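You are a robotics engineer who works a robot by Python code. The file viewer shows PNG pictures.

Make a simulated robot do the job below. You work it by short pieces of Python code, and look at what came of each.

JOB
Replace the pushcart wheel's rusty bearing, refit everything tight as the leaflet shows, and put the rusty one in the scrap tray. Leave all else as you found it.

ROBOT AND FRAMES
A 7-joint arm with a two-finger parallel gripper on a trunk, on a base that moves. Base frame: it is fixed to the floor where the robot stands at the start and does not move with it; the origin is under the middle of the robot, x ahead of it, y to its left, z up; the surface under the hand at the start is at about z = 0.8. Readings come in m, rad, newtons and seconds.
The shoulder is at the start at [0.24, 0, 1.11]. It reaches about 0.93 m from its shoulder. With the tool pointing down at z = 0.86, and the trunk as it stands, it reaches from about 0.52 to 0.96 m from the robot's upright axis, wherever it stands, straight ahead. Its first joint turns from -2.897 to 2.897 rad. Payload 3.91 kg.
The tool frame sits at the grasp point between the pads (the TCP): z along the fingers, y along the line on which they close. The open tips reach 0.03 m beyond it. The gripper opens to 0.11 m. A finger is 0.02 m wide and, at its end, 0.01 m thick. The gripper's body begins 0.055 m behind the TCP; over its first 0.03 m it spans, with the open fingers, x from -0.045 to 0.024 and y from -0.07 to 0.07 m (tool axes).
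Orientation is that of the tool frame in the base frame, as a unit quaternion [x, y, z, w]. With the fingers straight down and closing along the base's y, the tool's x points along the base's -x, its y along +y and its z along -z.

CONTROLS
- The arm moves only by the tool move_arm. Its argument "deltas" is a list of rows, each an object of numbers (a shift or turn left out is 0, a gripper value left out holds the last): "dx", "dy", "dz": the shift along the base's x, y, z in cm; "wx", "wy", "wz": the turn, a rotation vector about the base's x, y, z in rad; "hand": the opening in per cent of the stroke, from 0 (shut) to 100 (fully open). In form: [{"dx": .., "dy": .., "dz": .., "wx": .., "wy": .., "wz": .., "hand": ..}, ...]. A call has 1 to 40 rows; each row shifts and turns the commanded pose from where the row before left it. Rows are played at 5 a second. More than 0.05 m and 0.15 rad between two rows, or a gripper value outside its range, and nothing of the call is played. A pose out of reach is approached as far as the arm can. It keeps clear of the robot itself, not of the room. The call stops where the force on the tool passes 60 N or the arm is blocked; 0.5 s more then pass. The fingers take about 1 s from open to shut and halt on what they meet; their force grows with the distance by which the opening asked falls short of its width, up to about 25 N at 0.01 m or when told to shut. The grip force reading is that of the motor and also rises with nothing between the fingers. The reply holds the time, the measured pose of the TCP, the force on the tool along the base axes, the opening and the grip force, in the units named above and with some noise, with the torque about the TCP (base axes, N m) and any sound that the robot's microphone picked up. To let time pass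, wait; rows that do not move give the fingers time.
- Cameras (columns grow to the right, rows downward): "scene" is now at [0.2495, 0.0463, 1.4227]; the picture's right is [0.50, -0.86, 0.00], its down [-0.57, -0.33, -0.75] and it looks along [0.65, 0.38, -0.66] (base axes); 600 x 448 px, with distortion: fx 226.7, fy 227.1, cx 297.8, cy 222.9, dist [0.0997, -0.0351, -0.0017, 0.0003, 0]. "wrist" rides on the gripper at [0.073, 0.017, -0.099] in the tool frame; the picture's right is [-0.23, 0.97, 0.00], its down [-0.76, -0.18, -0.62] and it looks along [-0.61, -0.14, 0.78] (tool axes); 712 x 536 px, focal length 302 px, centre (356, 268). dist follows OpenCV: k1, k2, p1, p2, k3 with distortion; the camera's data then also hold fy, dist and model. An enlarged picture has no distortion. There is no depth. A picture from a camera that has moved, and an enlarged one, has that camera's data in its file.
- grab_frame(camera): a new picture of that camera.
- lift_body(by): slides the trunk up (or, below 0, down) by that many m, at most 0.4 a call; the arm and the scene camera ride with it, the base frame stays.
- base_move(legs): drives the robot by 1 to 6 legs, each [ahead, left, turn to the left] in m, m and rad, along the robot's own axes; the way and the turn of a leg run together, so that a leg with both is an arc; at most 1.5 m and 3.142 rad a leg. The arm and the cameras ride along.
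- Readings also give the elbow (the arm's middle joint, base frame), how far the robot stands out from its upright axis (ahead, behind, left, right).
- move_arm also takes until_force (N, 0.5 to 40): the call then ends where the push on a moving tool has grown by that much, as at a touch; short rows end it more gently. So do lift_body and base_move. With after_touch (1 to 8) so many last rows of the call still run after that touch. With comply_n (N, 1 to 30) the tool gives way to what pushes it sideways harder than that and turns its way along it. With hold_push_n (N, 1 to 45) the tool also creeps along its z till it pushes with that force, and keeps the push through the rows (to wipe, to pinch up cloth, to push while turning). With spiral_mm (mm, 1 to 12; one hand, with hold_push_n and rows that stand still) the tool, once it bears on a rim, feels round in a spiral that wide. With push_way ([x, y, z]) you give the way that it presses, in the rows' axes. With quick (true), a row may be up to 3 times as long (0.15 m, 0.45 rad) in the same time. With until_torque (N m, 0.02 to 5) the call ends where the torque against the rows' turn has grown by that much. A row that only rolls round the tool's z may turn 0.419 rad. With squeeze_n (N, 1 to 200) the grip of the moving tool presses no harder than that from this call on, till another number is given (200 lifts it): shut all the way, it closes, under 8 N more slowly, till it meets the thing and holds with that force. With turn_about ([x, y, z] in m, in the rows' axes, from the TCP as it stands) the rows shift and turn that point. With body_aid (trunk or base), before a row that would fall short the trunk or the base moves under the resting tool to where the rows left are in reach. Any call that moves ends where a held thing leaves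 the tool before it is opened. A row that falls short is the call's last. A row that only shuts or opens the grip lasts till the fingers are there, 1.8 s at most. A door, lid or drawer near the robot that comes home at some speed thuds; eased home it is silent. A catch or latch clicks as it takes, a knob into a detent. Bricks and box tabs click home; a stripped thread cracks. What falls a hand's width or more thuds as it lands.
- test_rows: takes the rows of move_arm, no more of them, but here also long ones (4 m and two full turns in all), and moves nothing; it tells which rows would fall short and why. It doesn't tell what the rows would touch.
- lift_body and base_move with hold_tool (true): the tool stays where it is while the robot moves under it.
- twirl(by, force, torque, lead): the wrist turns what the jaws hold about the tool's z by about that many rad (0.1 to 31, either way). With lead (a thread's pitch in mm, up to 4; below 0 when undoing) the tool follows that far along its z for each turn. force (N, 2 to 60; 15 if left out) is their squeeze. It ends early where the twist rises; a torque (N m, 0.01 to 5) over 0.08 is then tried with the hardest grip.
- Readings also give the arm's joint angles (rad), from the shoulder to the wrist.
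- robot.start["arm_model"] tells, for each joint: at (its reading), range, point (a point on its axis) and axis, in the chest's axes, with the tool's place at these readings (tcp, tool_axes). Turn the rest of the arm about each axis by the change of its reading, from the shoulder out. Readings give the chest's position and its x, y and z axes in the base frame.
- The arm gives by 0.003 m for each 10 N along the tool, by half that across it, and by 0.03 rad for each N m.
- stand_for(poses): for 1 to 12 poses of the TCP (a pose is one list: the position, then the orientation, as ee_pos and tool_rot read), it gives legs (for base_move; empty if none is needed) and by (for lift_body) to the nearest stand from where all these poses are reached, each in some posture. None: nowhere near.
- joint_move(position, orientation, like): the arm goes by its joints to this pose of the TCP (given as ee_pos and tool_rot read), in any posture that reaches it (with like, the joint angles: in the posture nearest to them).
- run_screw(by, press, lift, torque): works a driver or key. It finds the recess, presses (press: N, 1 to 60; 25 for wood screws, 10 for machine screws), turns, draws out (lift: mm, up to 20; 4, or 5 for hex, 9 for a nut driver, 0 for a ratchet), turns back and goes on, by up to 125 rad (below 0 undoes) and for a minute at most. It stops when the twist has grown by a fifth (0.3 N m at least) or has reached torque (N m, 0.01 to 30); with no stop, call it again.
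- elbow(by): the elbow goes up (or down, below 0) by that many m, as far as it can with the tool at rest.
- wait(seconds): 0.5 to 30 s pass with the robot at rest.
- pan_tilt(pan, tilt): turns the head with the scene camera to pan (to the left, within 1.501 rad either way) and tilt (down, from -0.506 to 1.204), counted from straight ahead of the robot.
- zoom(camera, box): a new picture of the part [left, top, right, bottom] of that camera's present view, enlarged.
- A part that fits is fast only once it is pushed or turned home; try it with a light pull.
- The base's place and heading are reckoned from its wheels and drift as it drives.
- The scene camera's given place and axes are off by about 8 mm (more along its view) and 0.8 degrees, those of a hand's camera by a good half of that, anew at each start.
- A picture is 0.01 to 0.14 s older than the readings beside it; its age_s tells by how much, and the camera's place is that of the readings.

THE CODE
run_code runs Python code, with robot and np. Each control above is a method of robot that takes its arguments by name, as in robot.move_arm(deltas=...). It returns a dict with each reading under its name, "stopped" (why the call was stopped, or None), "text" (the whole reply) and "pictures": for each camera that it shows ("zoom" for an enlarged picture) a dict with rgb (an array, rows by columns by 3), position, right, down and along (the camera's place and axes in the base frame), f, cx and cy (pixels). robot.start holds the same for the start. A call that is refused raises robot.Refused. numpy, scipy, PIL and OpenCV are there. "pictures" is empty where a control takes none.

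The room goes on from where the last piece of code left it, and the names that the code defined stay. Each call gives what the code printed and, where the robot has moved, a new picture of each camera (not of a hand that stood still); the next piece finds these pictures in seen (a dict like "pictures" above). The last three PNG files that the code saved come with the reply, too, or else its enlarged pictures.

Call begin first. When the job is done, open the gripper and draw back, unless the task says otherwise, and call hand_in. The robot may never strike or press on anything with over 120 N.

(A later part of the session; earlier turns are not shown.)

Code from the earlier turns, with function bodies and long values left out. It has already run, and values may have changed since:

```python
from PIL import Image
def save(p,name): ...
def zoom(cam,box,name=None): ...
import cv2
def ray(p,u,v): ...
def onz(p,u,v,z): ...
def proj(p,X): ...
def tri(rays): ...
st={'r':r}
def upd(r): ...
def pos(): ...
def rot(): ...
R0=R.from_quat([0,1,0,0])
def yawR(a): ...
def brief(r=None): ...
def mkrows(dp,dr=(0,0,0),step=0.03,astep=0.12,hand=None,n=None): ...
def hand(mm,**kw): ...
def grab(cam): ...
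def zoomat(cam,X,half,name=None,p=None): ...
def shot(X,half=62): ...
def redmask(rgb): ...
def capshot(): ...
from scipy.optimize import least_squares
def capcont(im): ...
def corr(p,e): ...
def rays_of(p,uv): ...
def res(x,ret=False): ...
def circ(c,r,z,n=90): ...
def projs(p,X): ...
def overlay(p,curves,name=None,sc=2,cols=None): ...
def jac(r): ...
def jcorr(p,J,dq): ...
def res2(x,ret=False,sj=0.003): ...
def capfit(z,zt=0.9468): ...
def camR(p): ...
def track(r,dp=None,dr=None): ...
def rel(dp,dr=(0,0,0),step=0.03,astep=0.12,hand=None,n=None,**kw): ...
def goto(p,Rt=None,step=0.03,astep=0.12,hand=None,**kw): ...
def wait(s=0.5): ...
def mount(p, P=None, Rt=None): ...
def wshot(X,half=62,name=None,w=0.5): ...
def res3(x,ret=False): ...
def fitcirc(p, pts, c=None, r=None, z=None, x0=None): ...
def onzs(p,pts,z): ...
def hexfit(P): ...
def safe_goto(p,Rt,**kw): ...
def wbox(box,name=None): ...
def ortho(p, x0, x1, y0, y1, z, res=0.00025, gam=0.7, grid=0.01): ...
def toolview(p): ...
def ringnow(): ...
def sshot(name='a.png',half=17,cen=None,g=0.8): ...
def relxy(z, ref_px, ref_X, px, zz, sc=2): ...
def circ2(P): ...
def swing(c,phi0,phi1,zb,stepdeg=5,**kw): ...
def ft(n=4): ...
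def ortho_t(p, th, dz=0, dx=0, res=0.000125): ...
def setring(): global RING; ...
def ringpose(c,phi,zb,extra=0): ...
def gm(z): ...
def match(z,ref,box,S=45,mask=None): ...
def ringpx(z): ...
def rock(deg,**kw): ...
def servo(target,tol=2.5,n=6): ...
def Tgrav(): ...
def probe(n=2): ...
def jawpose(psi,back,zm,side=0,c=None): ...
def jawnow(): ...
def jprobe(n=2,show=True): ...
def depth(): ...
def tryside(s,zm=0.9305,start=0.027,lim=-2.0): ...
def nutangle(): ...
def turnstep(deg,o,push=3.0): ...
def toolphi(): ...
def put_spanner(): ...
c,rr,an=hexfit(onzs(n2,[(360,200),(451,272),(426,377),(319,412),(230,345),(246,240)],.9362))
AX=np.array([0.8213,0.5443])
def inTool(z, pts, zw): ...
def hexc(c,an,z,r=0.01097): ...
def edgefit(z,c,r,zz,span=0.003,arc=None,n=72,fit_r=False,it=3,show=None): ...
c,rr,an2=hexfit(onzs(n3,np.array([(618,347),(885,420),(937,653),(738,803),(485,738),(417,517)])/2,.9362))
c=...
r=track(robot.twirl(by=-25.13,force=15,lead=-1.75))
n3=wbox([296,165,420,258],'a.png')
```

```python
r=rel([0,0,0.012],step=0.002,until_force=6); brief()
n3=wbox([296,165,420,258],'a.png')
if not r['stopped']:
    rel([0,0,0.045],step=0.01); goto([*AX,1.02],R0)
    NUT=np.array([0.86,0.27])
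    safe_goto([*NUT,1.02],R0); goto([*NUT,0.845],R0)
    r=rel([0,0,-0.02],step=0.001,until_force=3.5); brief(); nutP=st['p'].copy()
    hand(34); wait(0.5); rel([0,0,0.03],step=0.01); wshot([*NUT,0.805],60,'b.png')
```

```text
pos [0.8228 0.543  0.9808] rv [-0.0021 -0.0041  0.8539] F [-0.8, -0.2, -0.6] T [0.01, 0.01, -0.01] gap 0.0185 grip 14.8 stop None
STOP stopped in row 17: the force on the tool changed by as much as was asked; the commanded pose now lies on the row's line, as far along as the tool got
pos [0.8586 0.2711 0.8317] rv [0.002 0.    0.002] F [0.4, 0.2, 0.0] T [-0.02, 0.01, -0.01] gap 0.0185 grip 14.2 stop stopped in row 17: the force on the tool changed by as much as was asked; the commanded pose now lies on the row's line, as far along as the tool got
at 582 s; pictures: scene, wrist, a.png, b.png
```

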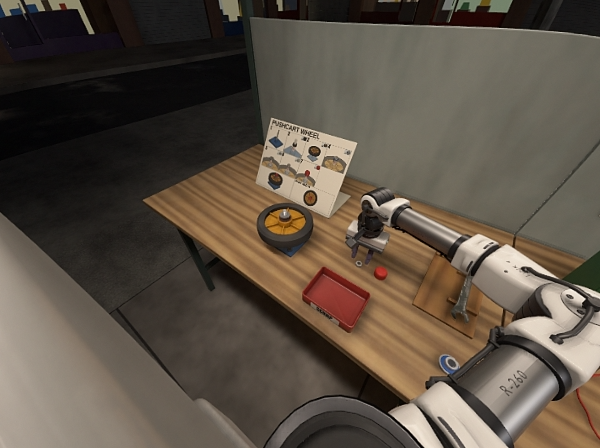

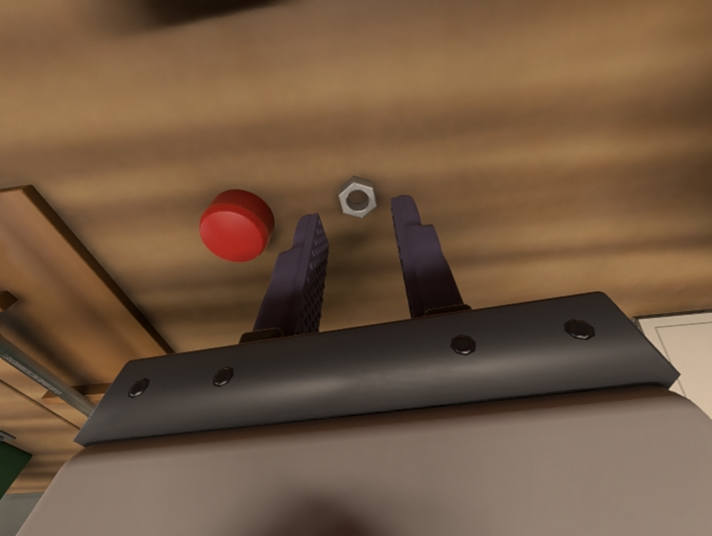

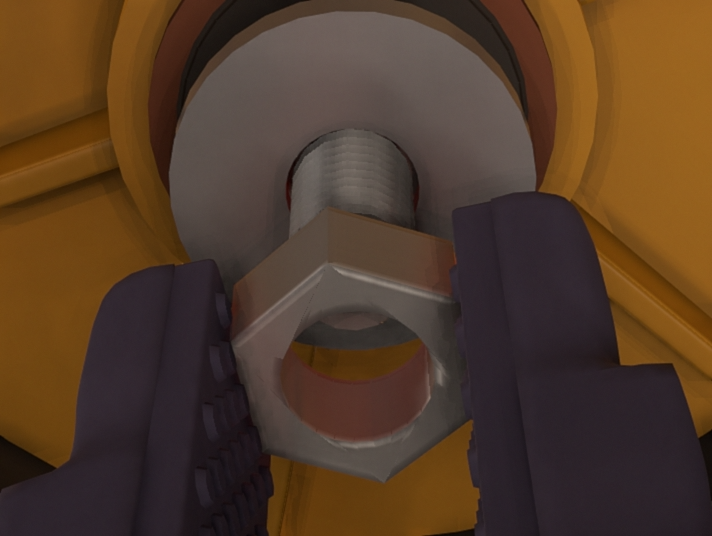

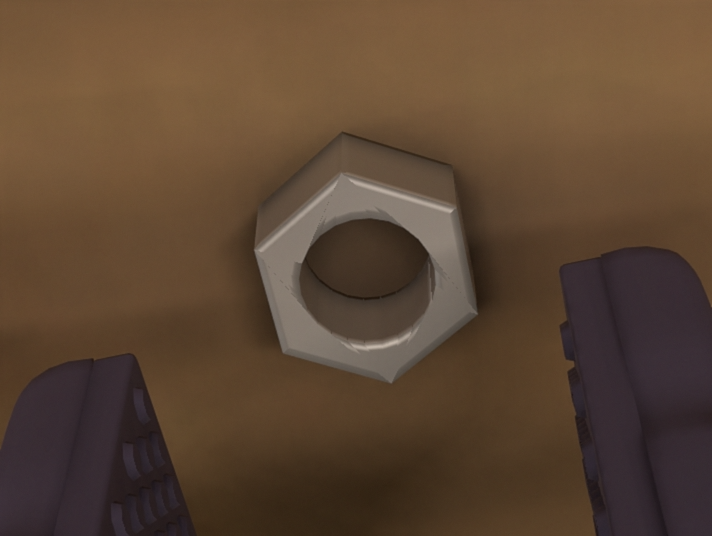

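```python
def center_stud(tol=0.0004,n=4,first=0.003):
    for k in range(n):
        z=wshot([*st['p'][:2],0.935],62)
        best=None
        for dx,dy in ([(0,0)] if k else [(0,0),(.0015,0),(-.0015,0),(0,.0015),(0,-.0015)]):
            try: c,_,q=edgefit(z,st['p'][:2]+[dx,dy],.0049,.943,0.0012)
            except Exception as ex: continue
            if best is None or q>best[1]: best=(c,q)
        c,q=best;e=c-st['p'][:2];print('stud',e*1000,round(q,2))
        if q<0.6: print('poor fit');break
        if np.linalg.norm(e)<tol: break
        rel([*e*0.85,0])
    return z
goto([*NUT,1.02],R0); hand(50); AX=np.array([0.8208,0.5438]); safe_goto([*AX,1.02],R0); goto([*AX,0.965],R0,step=0.015)
goto([*AX,0.9495],R0,step=0.003,until_force=5)
z=center_stud(); brief(); print(st['p'])
print(edgefit(z,st['p'],.0178,.9255,0.001,fit_r=True))
overlay(z,[circ(st['p'],.0178,.9255),circ(st['p'],.0178,.9215),circ(st['p'],.0049,.943),circ(st['p'],.0065,.9255)],'a.png')
```

```text
stud [ 0.6544 -0.9582] 0.93
stud [ 0.0604 -0.1002] 0.92
pos [0.8209 0.5432 0.9483] rv [-0.002  0.002 -0.004] F [-0.5, 1.0, -0.5] T [0.01, 0.02, -0.03] gap 0.0509 grip 0.0 stop None
[0.8214 0.5432 0.9493]
(array([0.8211, 0.5433]), np.float64(0.017818454512699304), 0.9253731343283582)
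at 591 s; pictures: scene, wrist, a.png
```

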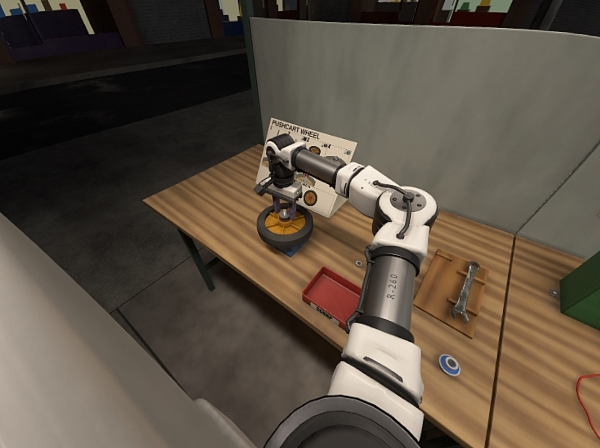

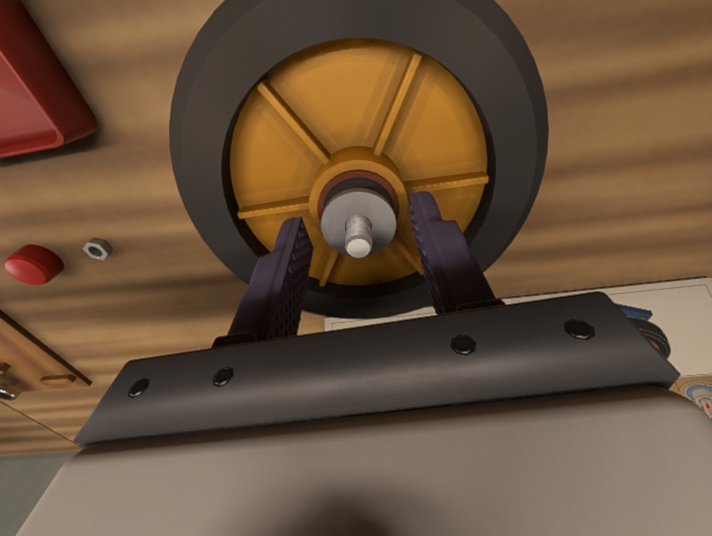

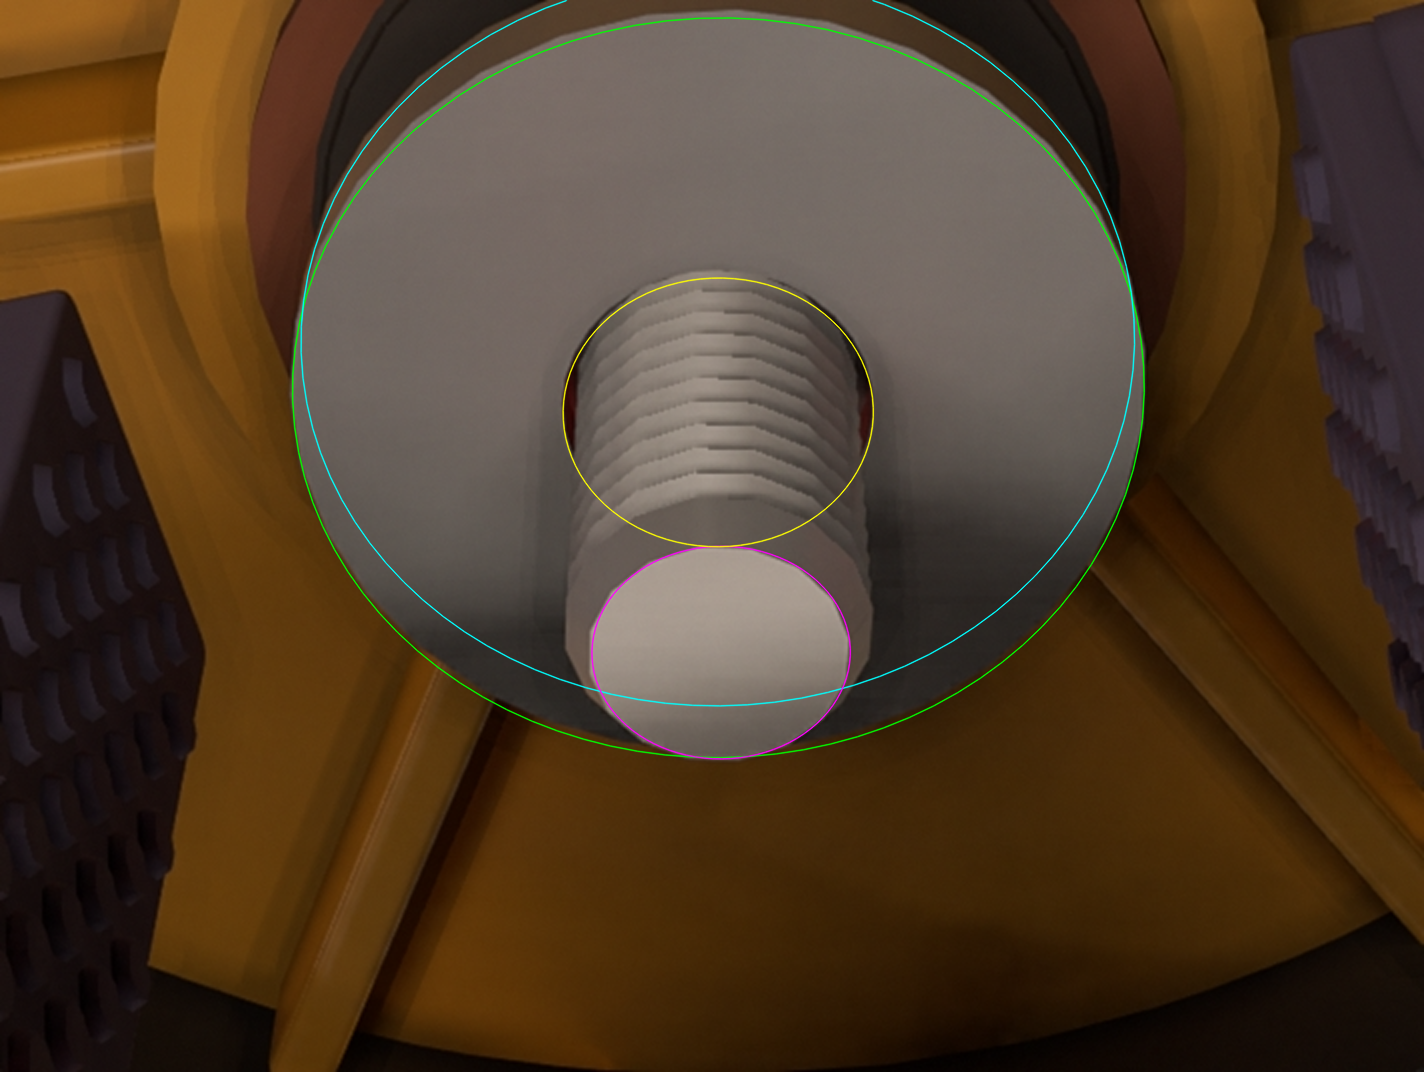

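```python
hand(0,squeeze_n=15); r=wait(1); brief(); print(r['mean force'])
BOX=[296,165,420,258]
wref=[wbox(BOX)]
for i in range(7):
    r=rel([0,0,0.004],step=0.001,until_force=6); r=wait(0.5); print(st['p'],r['mean force'],r['finger_gap']); wref.append(wbox(BOX))
Image.fromarray(np.vstack([np.hstack([cv2.resize(w['rgb'],(356,268)) for w in wref[i:i+4]]) for i in (0,4)])).save('a.png')
s_a=sshot('b.png',24)
```

```text
pos [0.8209 0.5432 0.9483] rv [-0.002  0.002 -0.004] F [0.6, 0.2, 0.5] T [-0.01, 0.01, -0.03] gap 0.035 grip 13.3 stop None
[-0.12, -0.12, -0.08]
[0.8214 0.5432 0.9533] [-0.27, -0.02, -0.17] 0.035
[0.8214 0.5432 0.9573] [-0.03, 0.28, -0.36] 0.035
[0.8214 0.5432 0.9613] [-0.09, 0.04, -0.25] 0.035
[0.8214 0.5432 0.9653] [-0.17, -0.04, -0.52] 0.035
[0.8214 0.5432 0.9693] [0.5, 0.15, -0.14] 0.035
[0.8214 0.5432 0.9733] [-0.22, 0.05, 0.04] 0.035
[0.8214 0.5432 0.9773] [-0.28, 0.31, -0.35] 0.035
at 604 s; pictures: scene, wrist, a.png, b.png
```

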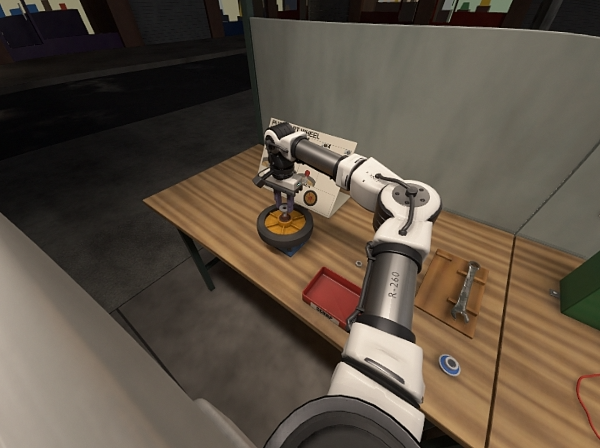

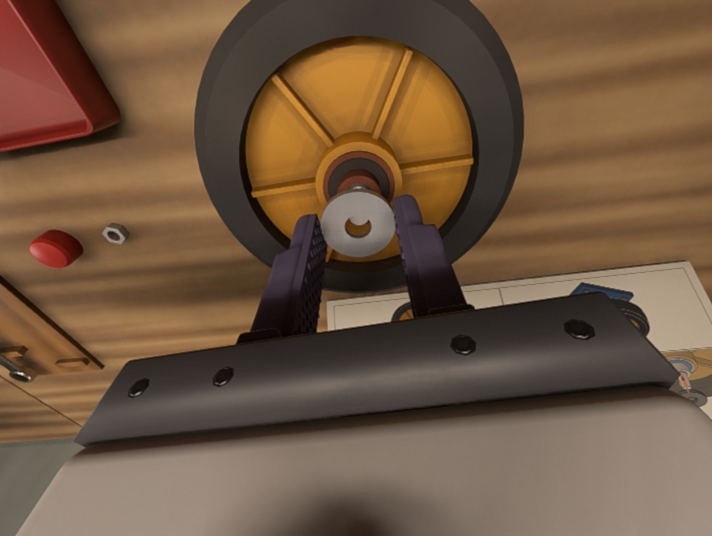

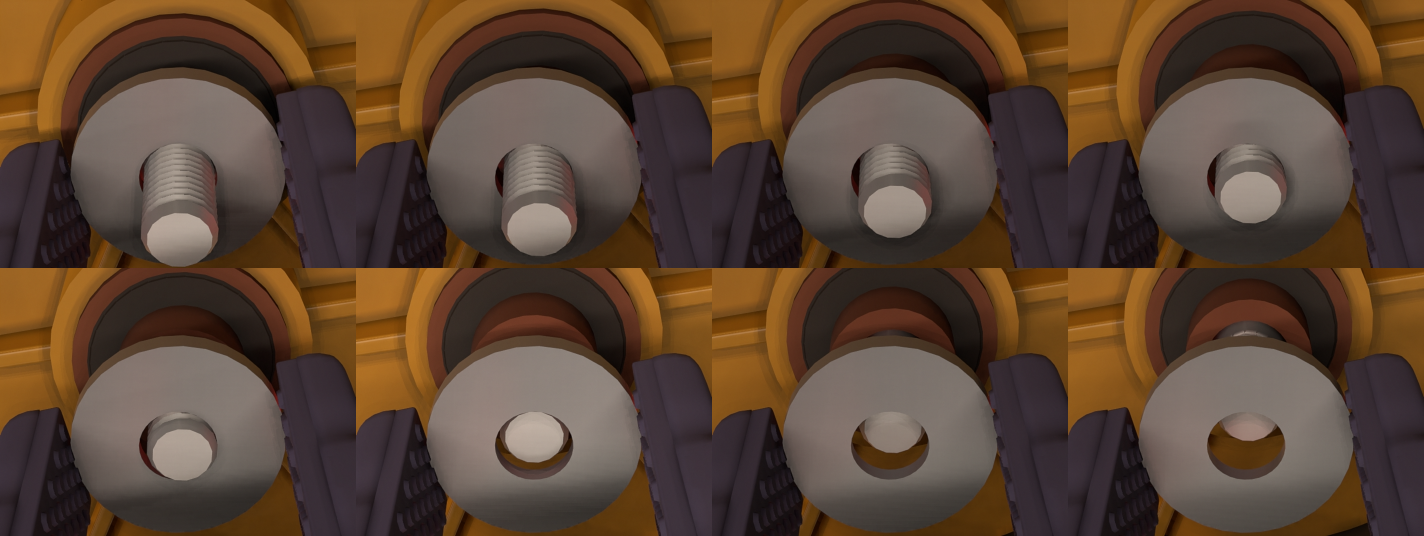

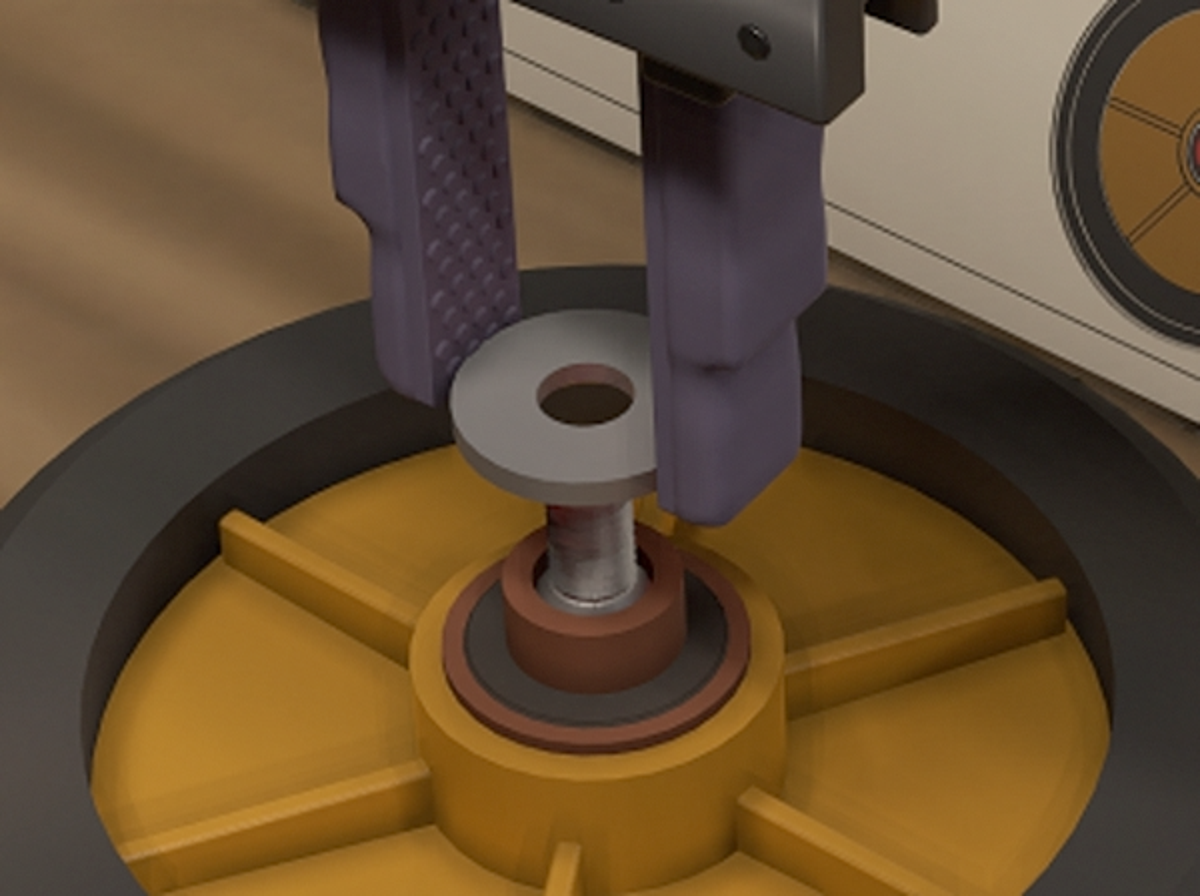

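```python
goto([*AX,1.02],R0,step=0.015); safe_goto([*nutP[:2],1.02],R0); goto([*nutP[:2],0.85],R0); wait(); wbox(BOX,'a.png')
r=rel([0,0,-0.016],step=0.0007,until_force=3); brief(); washP=st['p'].copy()
hand(48); wait(0.5); wbox(BOX,'b.png'); rel([0,0,0.03],step=0.01)
goto([*nutP[:2],1.02],R0); hand(40); safe_goto([*AX,1.02],R0); goto([*AX,0.965],R0,step=0.015); goto([*AX,0.9425],R0,step=0.003,until_force=5)
z=center_stud(); brief(); z=wshot([*AX,0.922],70)
overlay(z,[circ(st['p'],.0125,.9215),circ(st['p'],.0212,.9098),circ(st['p'],.0049,.943),circ(st['p'],.0085,.9215)],'c.png')
```

```text
STOP stopped in row 22: the force on the tool changed by as much as was asked; the commanded pose now lies on the row's line, as far along as the tool got
pos [0.8558 0.2678 0.8388] rv [-0.002  0.    -0.004] F [0.6, 0.3, 0.3] T [-0.01, 0.0, -0.01] gap 0.035 grip 14.3 stop stopped in row 22: the force on the tool changed by as much as was asked; the commanded pose now lies on the row's line, as far along as the tool got
stud [ 0.5395 -1.4066] 0.93
stud [-0.0257 -0.5876] 0.93
stud [0.2395 0.7762] 0.93
stud [-0.0364 -0.5985] 0.9
pos [0.8223 0.5432 0.9433] rv [ 0.    -0.004 -0.002] F [-0.3, 0.4, -0.1] T [0.01, -0.04, -0.03] gap 0.04 grip 0.0 stop None
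at 629 s; pictures: scene, wrist, a.png, b.png, c.png
```

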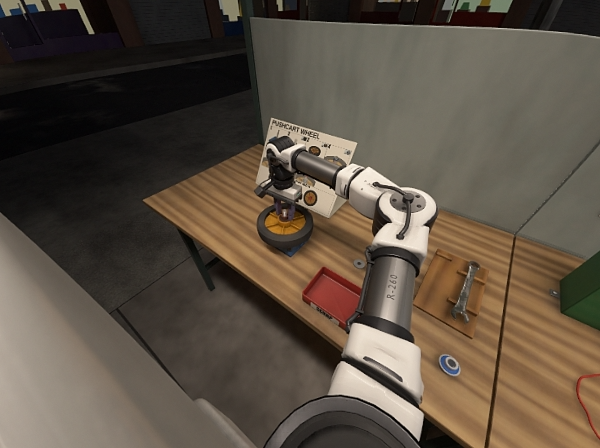

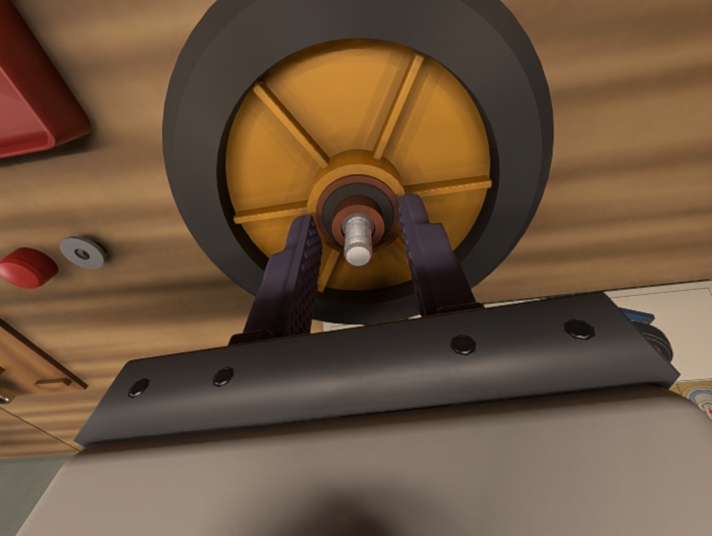

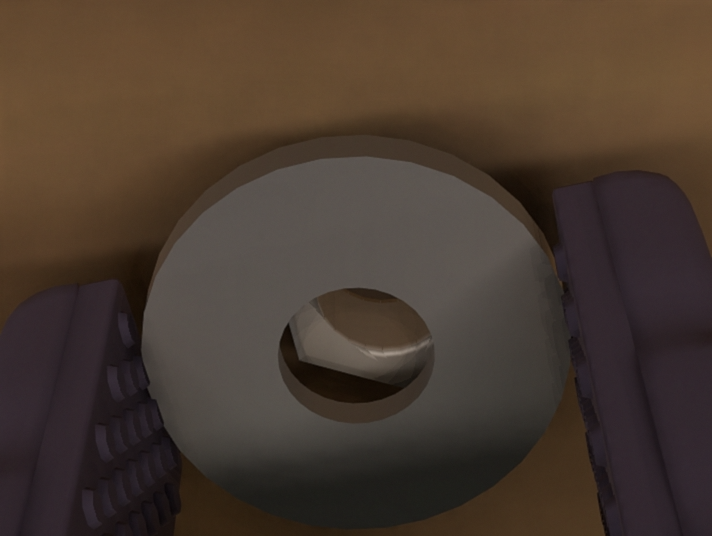

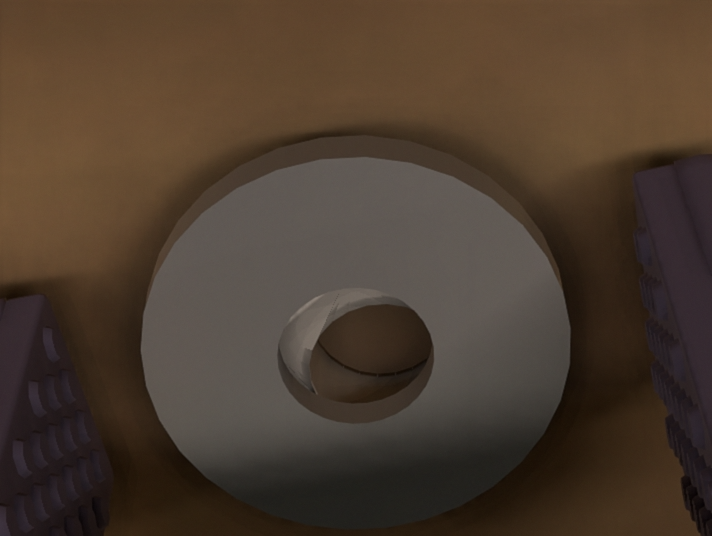

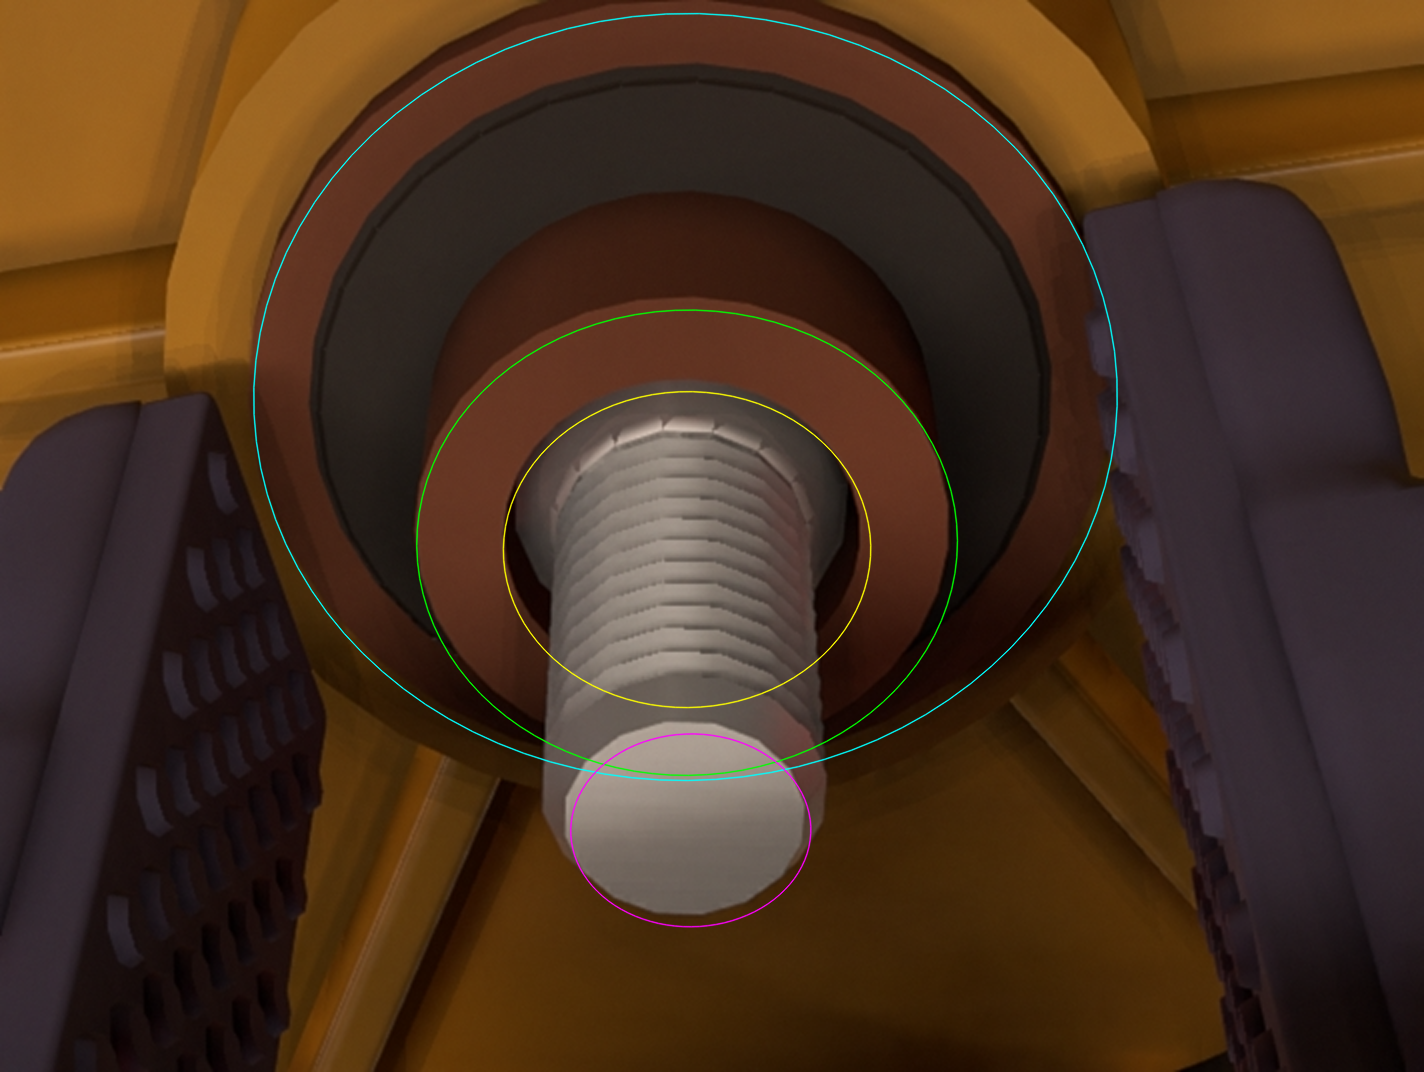

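```python
seat_ref=z; s_seat=sshot(None,20)
rel([-0.0003,0,-0.0008])
hand(0,squeeze_n=200); r=wait(1); brief(); print(r['mean force'],st['p']); bgripP=st['p'].copy()
bref=[wbox(BOX)]
for i in range(10):
    r=rel([0,0,0.0015],step=0.001); r=wait(0.5); print(st['p'],r['ee_pos'],r['mean force'],r['finger_gap'],[l for l in r['text'].split('\n') if 'sound' in l or 'hear' in l])
    if r['mean force'][2]<-30: break
bref.append(wbox(BOX,'a.png')); s_a=sshot('b.png',24)
```

```text
pos [0.821  0.5432 0.9422] rv [ 0.    -0.004 -0.002] F [0.2, 0.4, 0.1] T [0.0, -0.01, -0.02] gap 0.0245 grip 25.2 stop None
[0.16, 0.27, -0.14] [0.8211 0.5424 0.9418]
[0.8211 0.5424 0.9433] [0.8227, 0.5439, 0.9435] [0.92, 0.76, -0.27] 0.0245 []
[0.8211 0.5424 0.9448] [0.8209, 0.5434, 0.9443] [2.89, 1.77, -2.15] 0.0245 []
[0.8211 0.5424 0.9463] [0.8218, 0.542, 0.9444] [2.41, 1.55, -1.9] 0.0245 []
[0.8211 0.5424 0.9478] [0.8215, 0.5421, 0.948] [2.23, 1.47, -1.91] 0.0245 []
[0.8211 0.5424 0.9493] [0.821, 0.5438, 0.9497] [2.24, 1.56, -2.48] 0.0245 []
[0.8211 0.5424 0.9508] [0.8224, 0.5437, 0.9512] [2.51, 1.48, -2.02] 0.0245 []
[0.8211 0.5424 0.9523] [0.823, 0.5432, 0.9535] [-0.47, -0.31, -1.3] 0.0245 []
[0.8211 0.5424 0.9538] [0.8205, 0.5426, 0.9548] [0.12, 0.07, -1.04] 0.0245 []
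[0.8211 0.5424 0.9553] [0.822, 0.5427, 0.956] [0.43, -0.26, -1.22] 0.0245 []
[0.8211 0.5424 0.9568] [0.8209, 0.5427, 0.9581] [-0.07, 0.28, -1.19] 0.0245 []
at 643 s; pictures: scene, wrist, a.png, b.png
```

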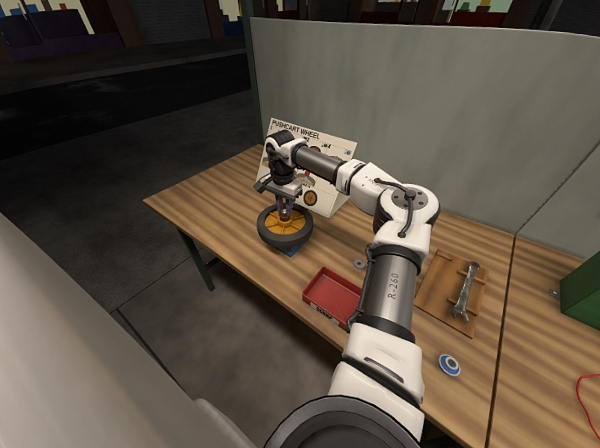

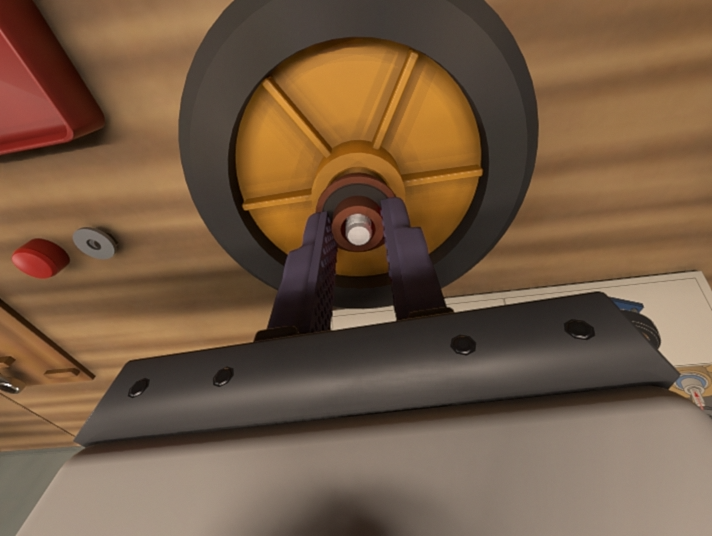

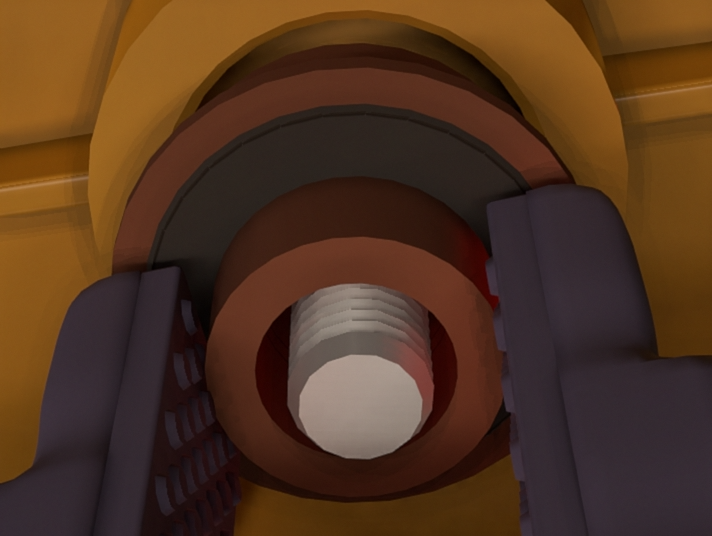

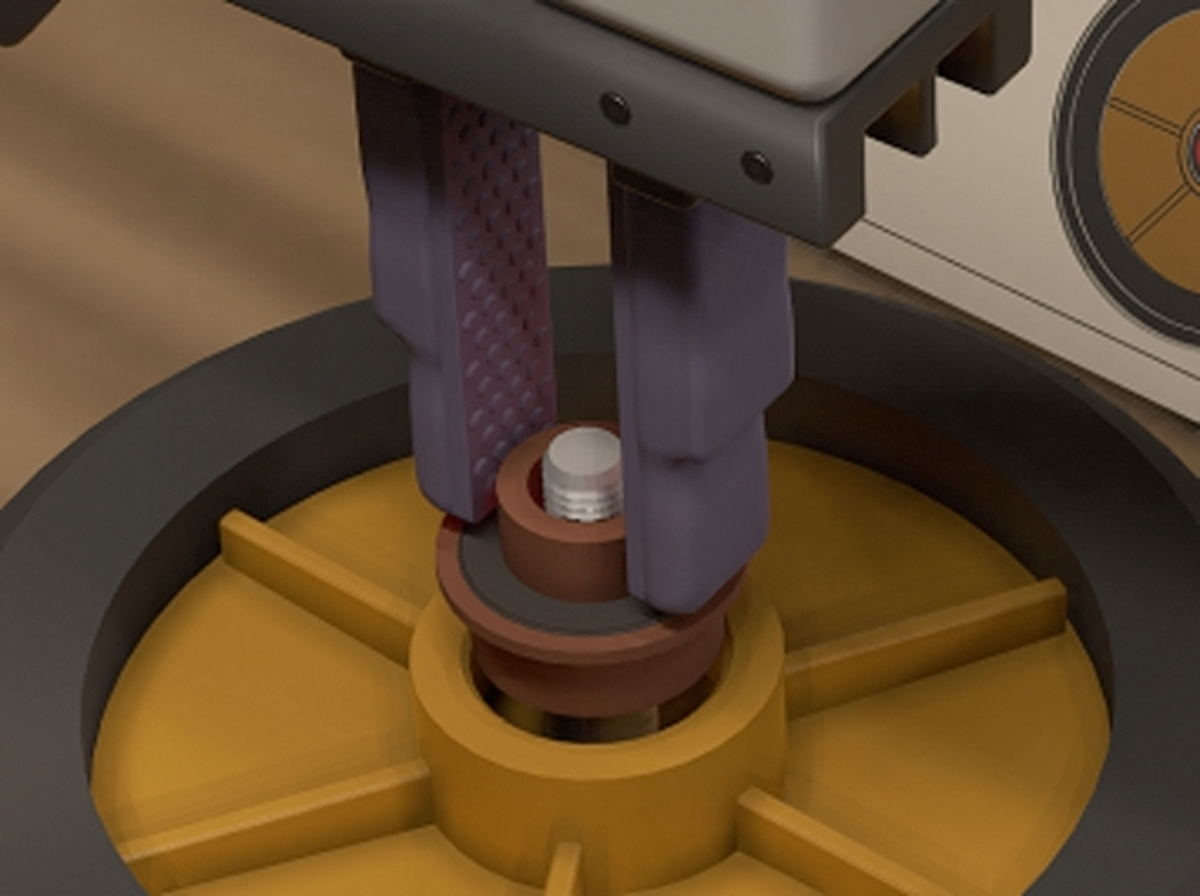

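```python
for i in range(7):
    r=rel([0,0,0.005],step=0.0015,until_force=6); r=wait(0.5); print(st['p'],r['mean force']); bref.append(wbox([286,145,430,253]))
Image.fromarray(np.vstack([np.hstack([cv2.resize(w['rgb'],(356,268)) for w in bref[i:i+4]]) for i in (1,5)])).save('a.png')
s_a=sshot('b.png',24)
goto([*AX,1.03],R0,step=0.015); safe_goto([0.715,0.31,1.03],R0); safe_goto([0.715,0.31,0.92],R0); wait()
tw=mount(grab('wrist'))
Image.fromarray(ortho(tw,0.60,0.84,0.20,0.42,0.815,0.0003,grid=0.02)).save('c.png')
```

```text
[0.8213 0.5428 0.962 ] [-0.06, -0.27, -1.09]
[0.8211 0.5428 0.9671] [0.01, -0.31, -0.66]
[0.8213 0.5426 0.9723] [0.01, -0.16, -1.5]
[0.8213 0.5428 0.9775] [0.02, 0.34, -1.34]
[0.8215 0.5428 0.9821] [0.03, 0.02, -1.14]
[0.8219 0.543  0.9871] [0.15, -0.11, -0.89]
[0.8218 0.5433 0.992 ] [0.0, -0.07, -1.29]
at 660 s; pictures: scene, wrist, a.png, b.png, c.png
```

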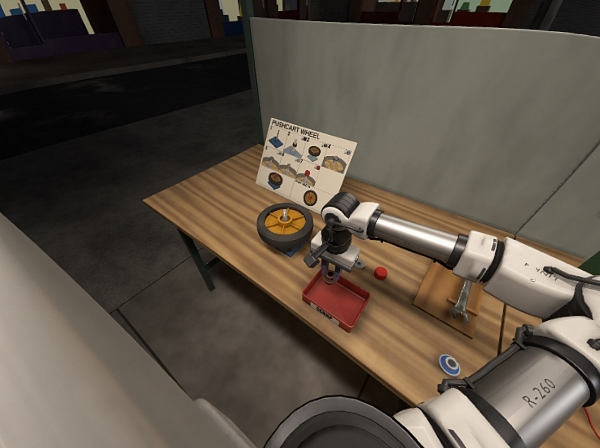

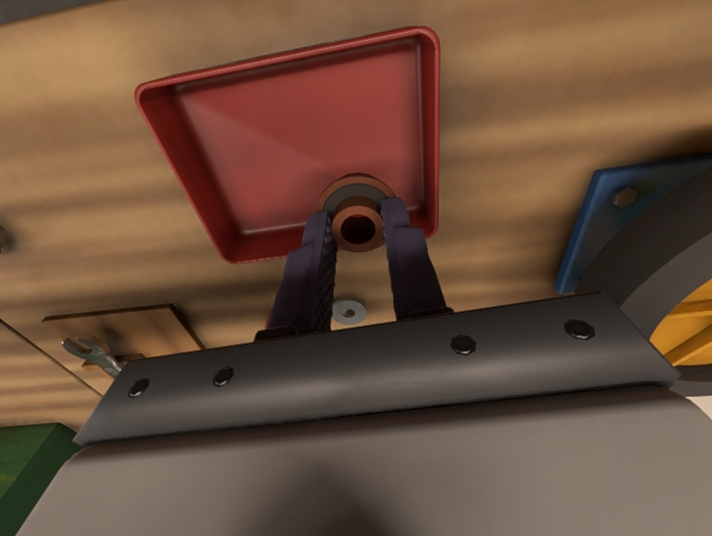

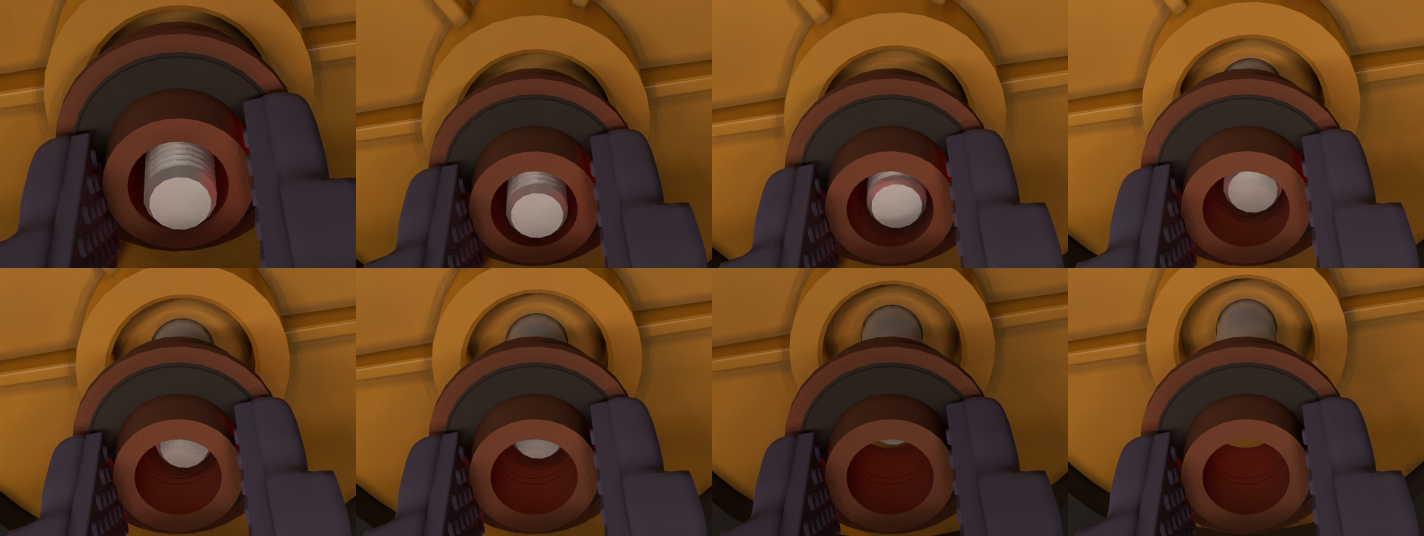

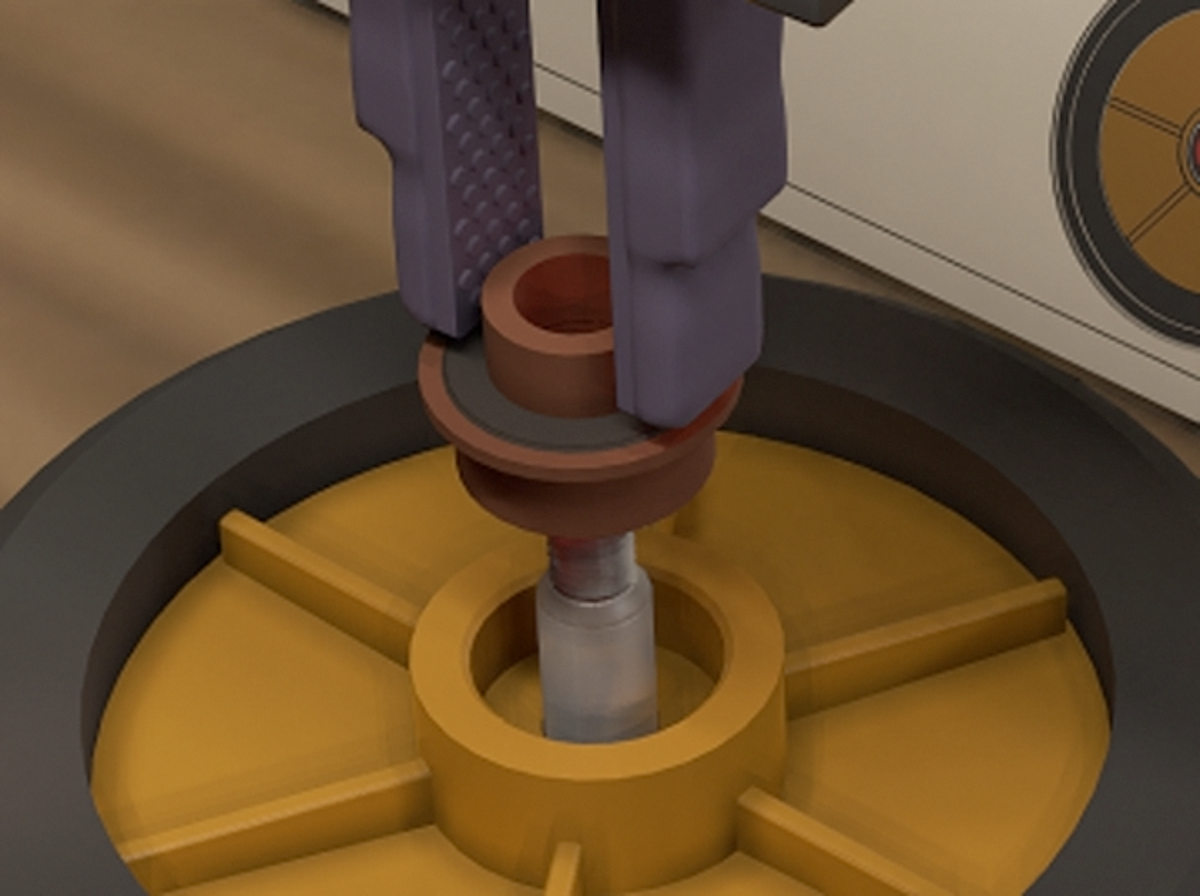

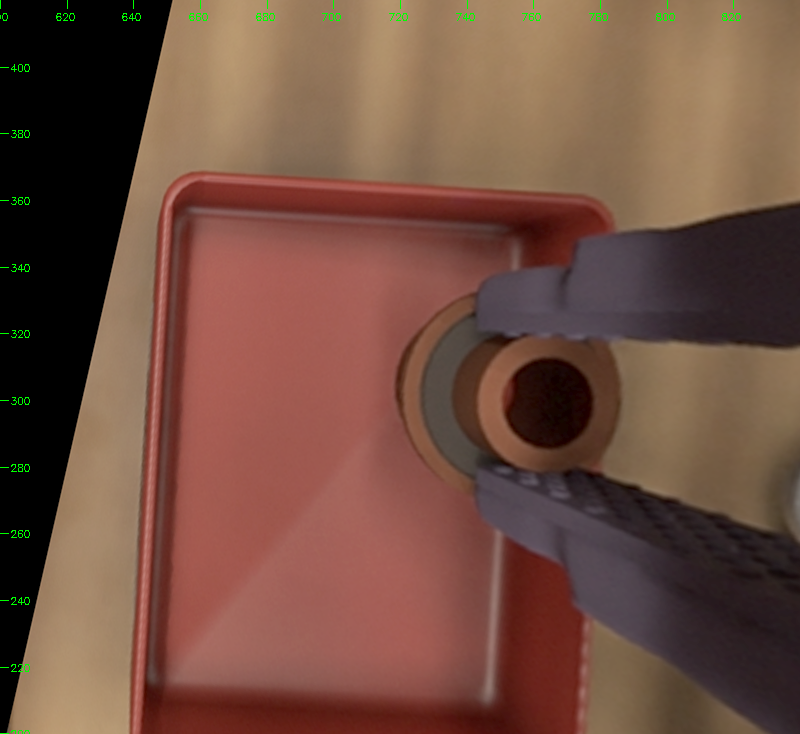

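```python
safe_goto([0.706,0.278,0.92],R0); safe_goto([0.706,0.278,0.865],R0)
r=rel([0,0,-0.028],step=0.001,until_force=3.5); brief(); bz=st['p'][2]
hand(42); wait(0.5); rel([0,0,0.07],step=0.015); wait(); save(grab('wrist'),'a.png')
NB=np.array([0.712,0.0])
safe_goto([0.71,0.0,0.93],R0); wait(); p=mount(grab('wrist'))
m=((p['rgb'][...,2].astype(int)-p['rgb'][...,0])>45); vv,uu=np.nonzero(m); print(uu.mean(),vv.mean(),len(uu))
NB=onz(p,uu.mean(),vv.mean(),0.813)[:2];print(NB)
safe_goto([*NB,0.88],R0); b1=wshot([*NB,0.815],62,'b.png')
```

```text
STOP stopped in row 14: the force on the tool changed by as much as was asked; the commanded pose now lies on the row's line, as far along as the tool got
pos [0.7061 0.2772 0.8541] rv [ 0.    -0.002 -0.002] F [0.3, 0.3, -0.7] T [-0.03, 0.03, -0.02] gap 0.0245 grip 24.9 stop stopped in row 14: the force on the tool changed by as much as was asked; the commanded pose now lies on the row's line, as far along as the tool got
340.3891472868217 140.48992248062015 645
[ 0.694  -0.0084]
at 672 s; pictures: scene, wrist, a.png, b.png
```

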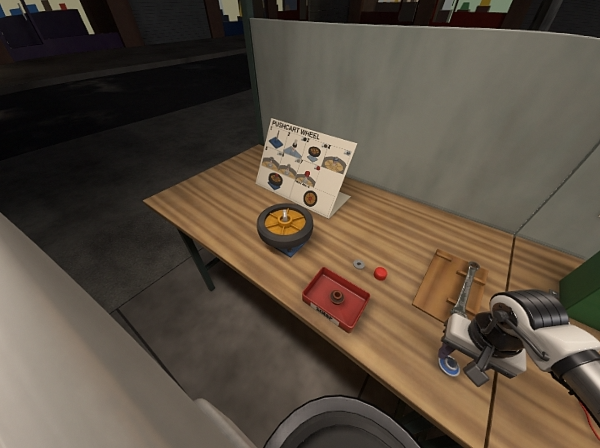

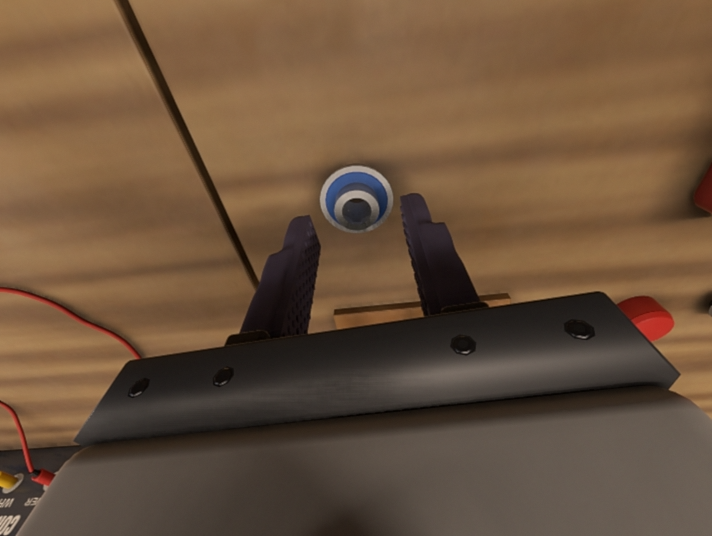

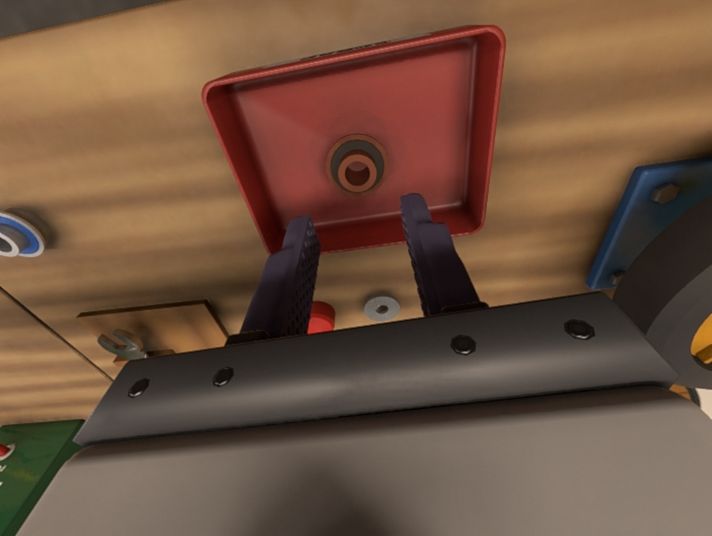

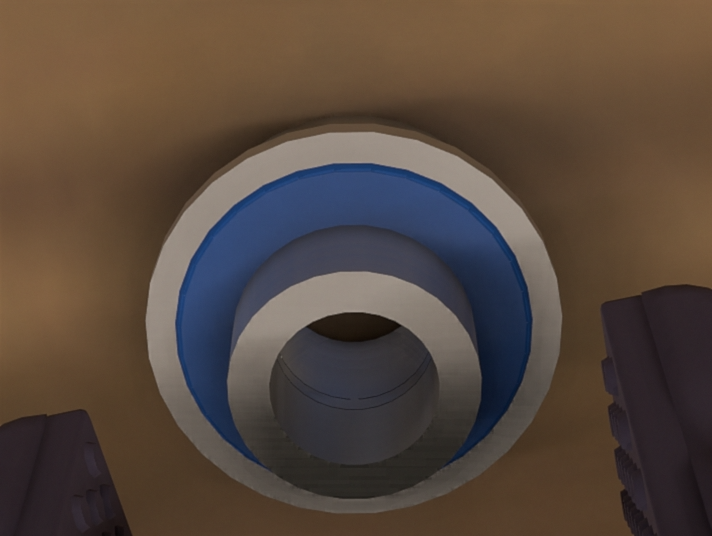

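```python
fl=[(146,320),(175,215),(260,148),(355,131),(450,150),(530,215),(562,320),(530,425),(450,492),(355,513),(260,492),(178,420)]
co=[(227,385),(250,317),(305,280),(355,271),(410,281),(462,320),(482,385),(462,450),(410,488),(355,498),(300,487),(248,448)]
for zz in (0.812,0.815,0.818): print(fitcirc(b1,fl,z=zz))
for zz in (0.824,0.827,0.830): print(fitcirc(b1,co,z=zz))
print('old',edgefit(seat_ref,seat_ref['P'][:2]+[-.0005,0],.0123,.9215,.0007,fit_r=True),seat_ref['P'])
```

```text
(array([ 0.7023, -0.0106,  0.0223,  0.812 ]), 0.17335455439194516)
(array([ 0.7008, -0.0103,  0.0219,  0.815 ]), 0.1702793269561076)
(array([ 0.6994, -0.0099,  0.0215,  0.818 ]), 0.1672040995202449)
(array([ 0.7025, -0.0105,  0.0129,  0.824 ]), 0.11493702878826342)
(array([ 0.7009, -0.0102,  0.0127,  0.827 ]), 0.11274237181481535)
(array([ 0.6993, -0.0099,  0.0124,  0.83  ]), 0.11054771484139386)
old (array([0.8206, 0.5424]), np.float64(0.0122728305718059), 0.9027777777777778) [0.8214 0.5424 0.9426]
at 672 s; pictures: none, as the robot has not moved
```

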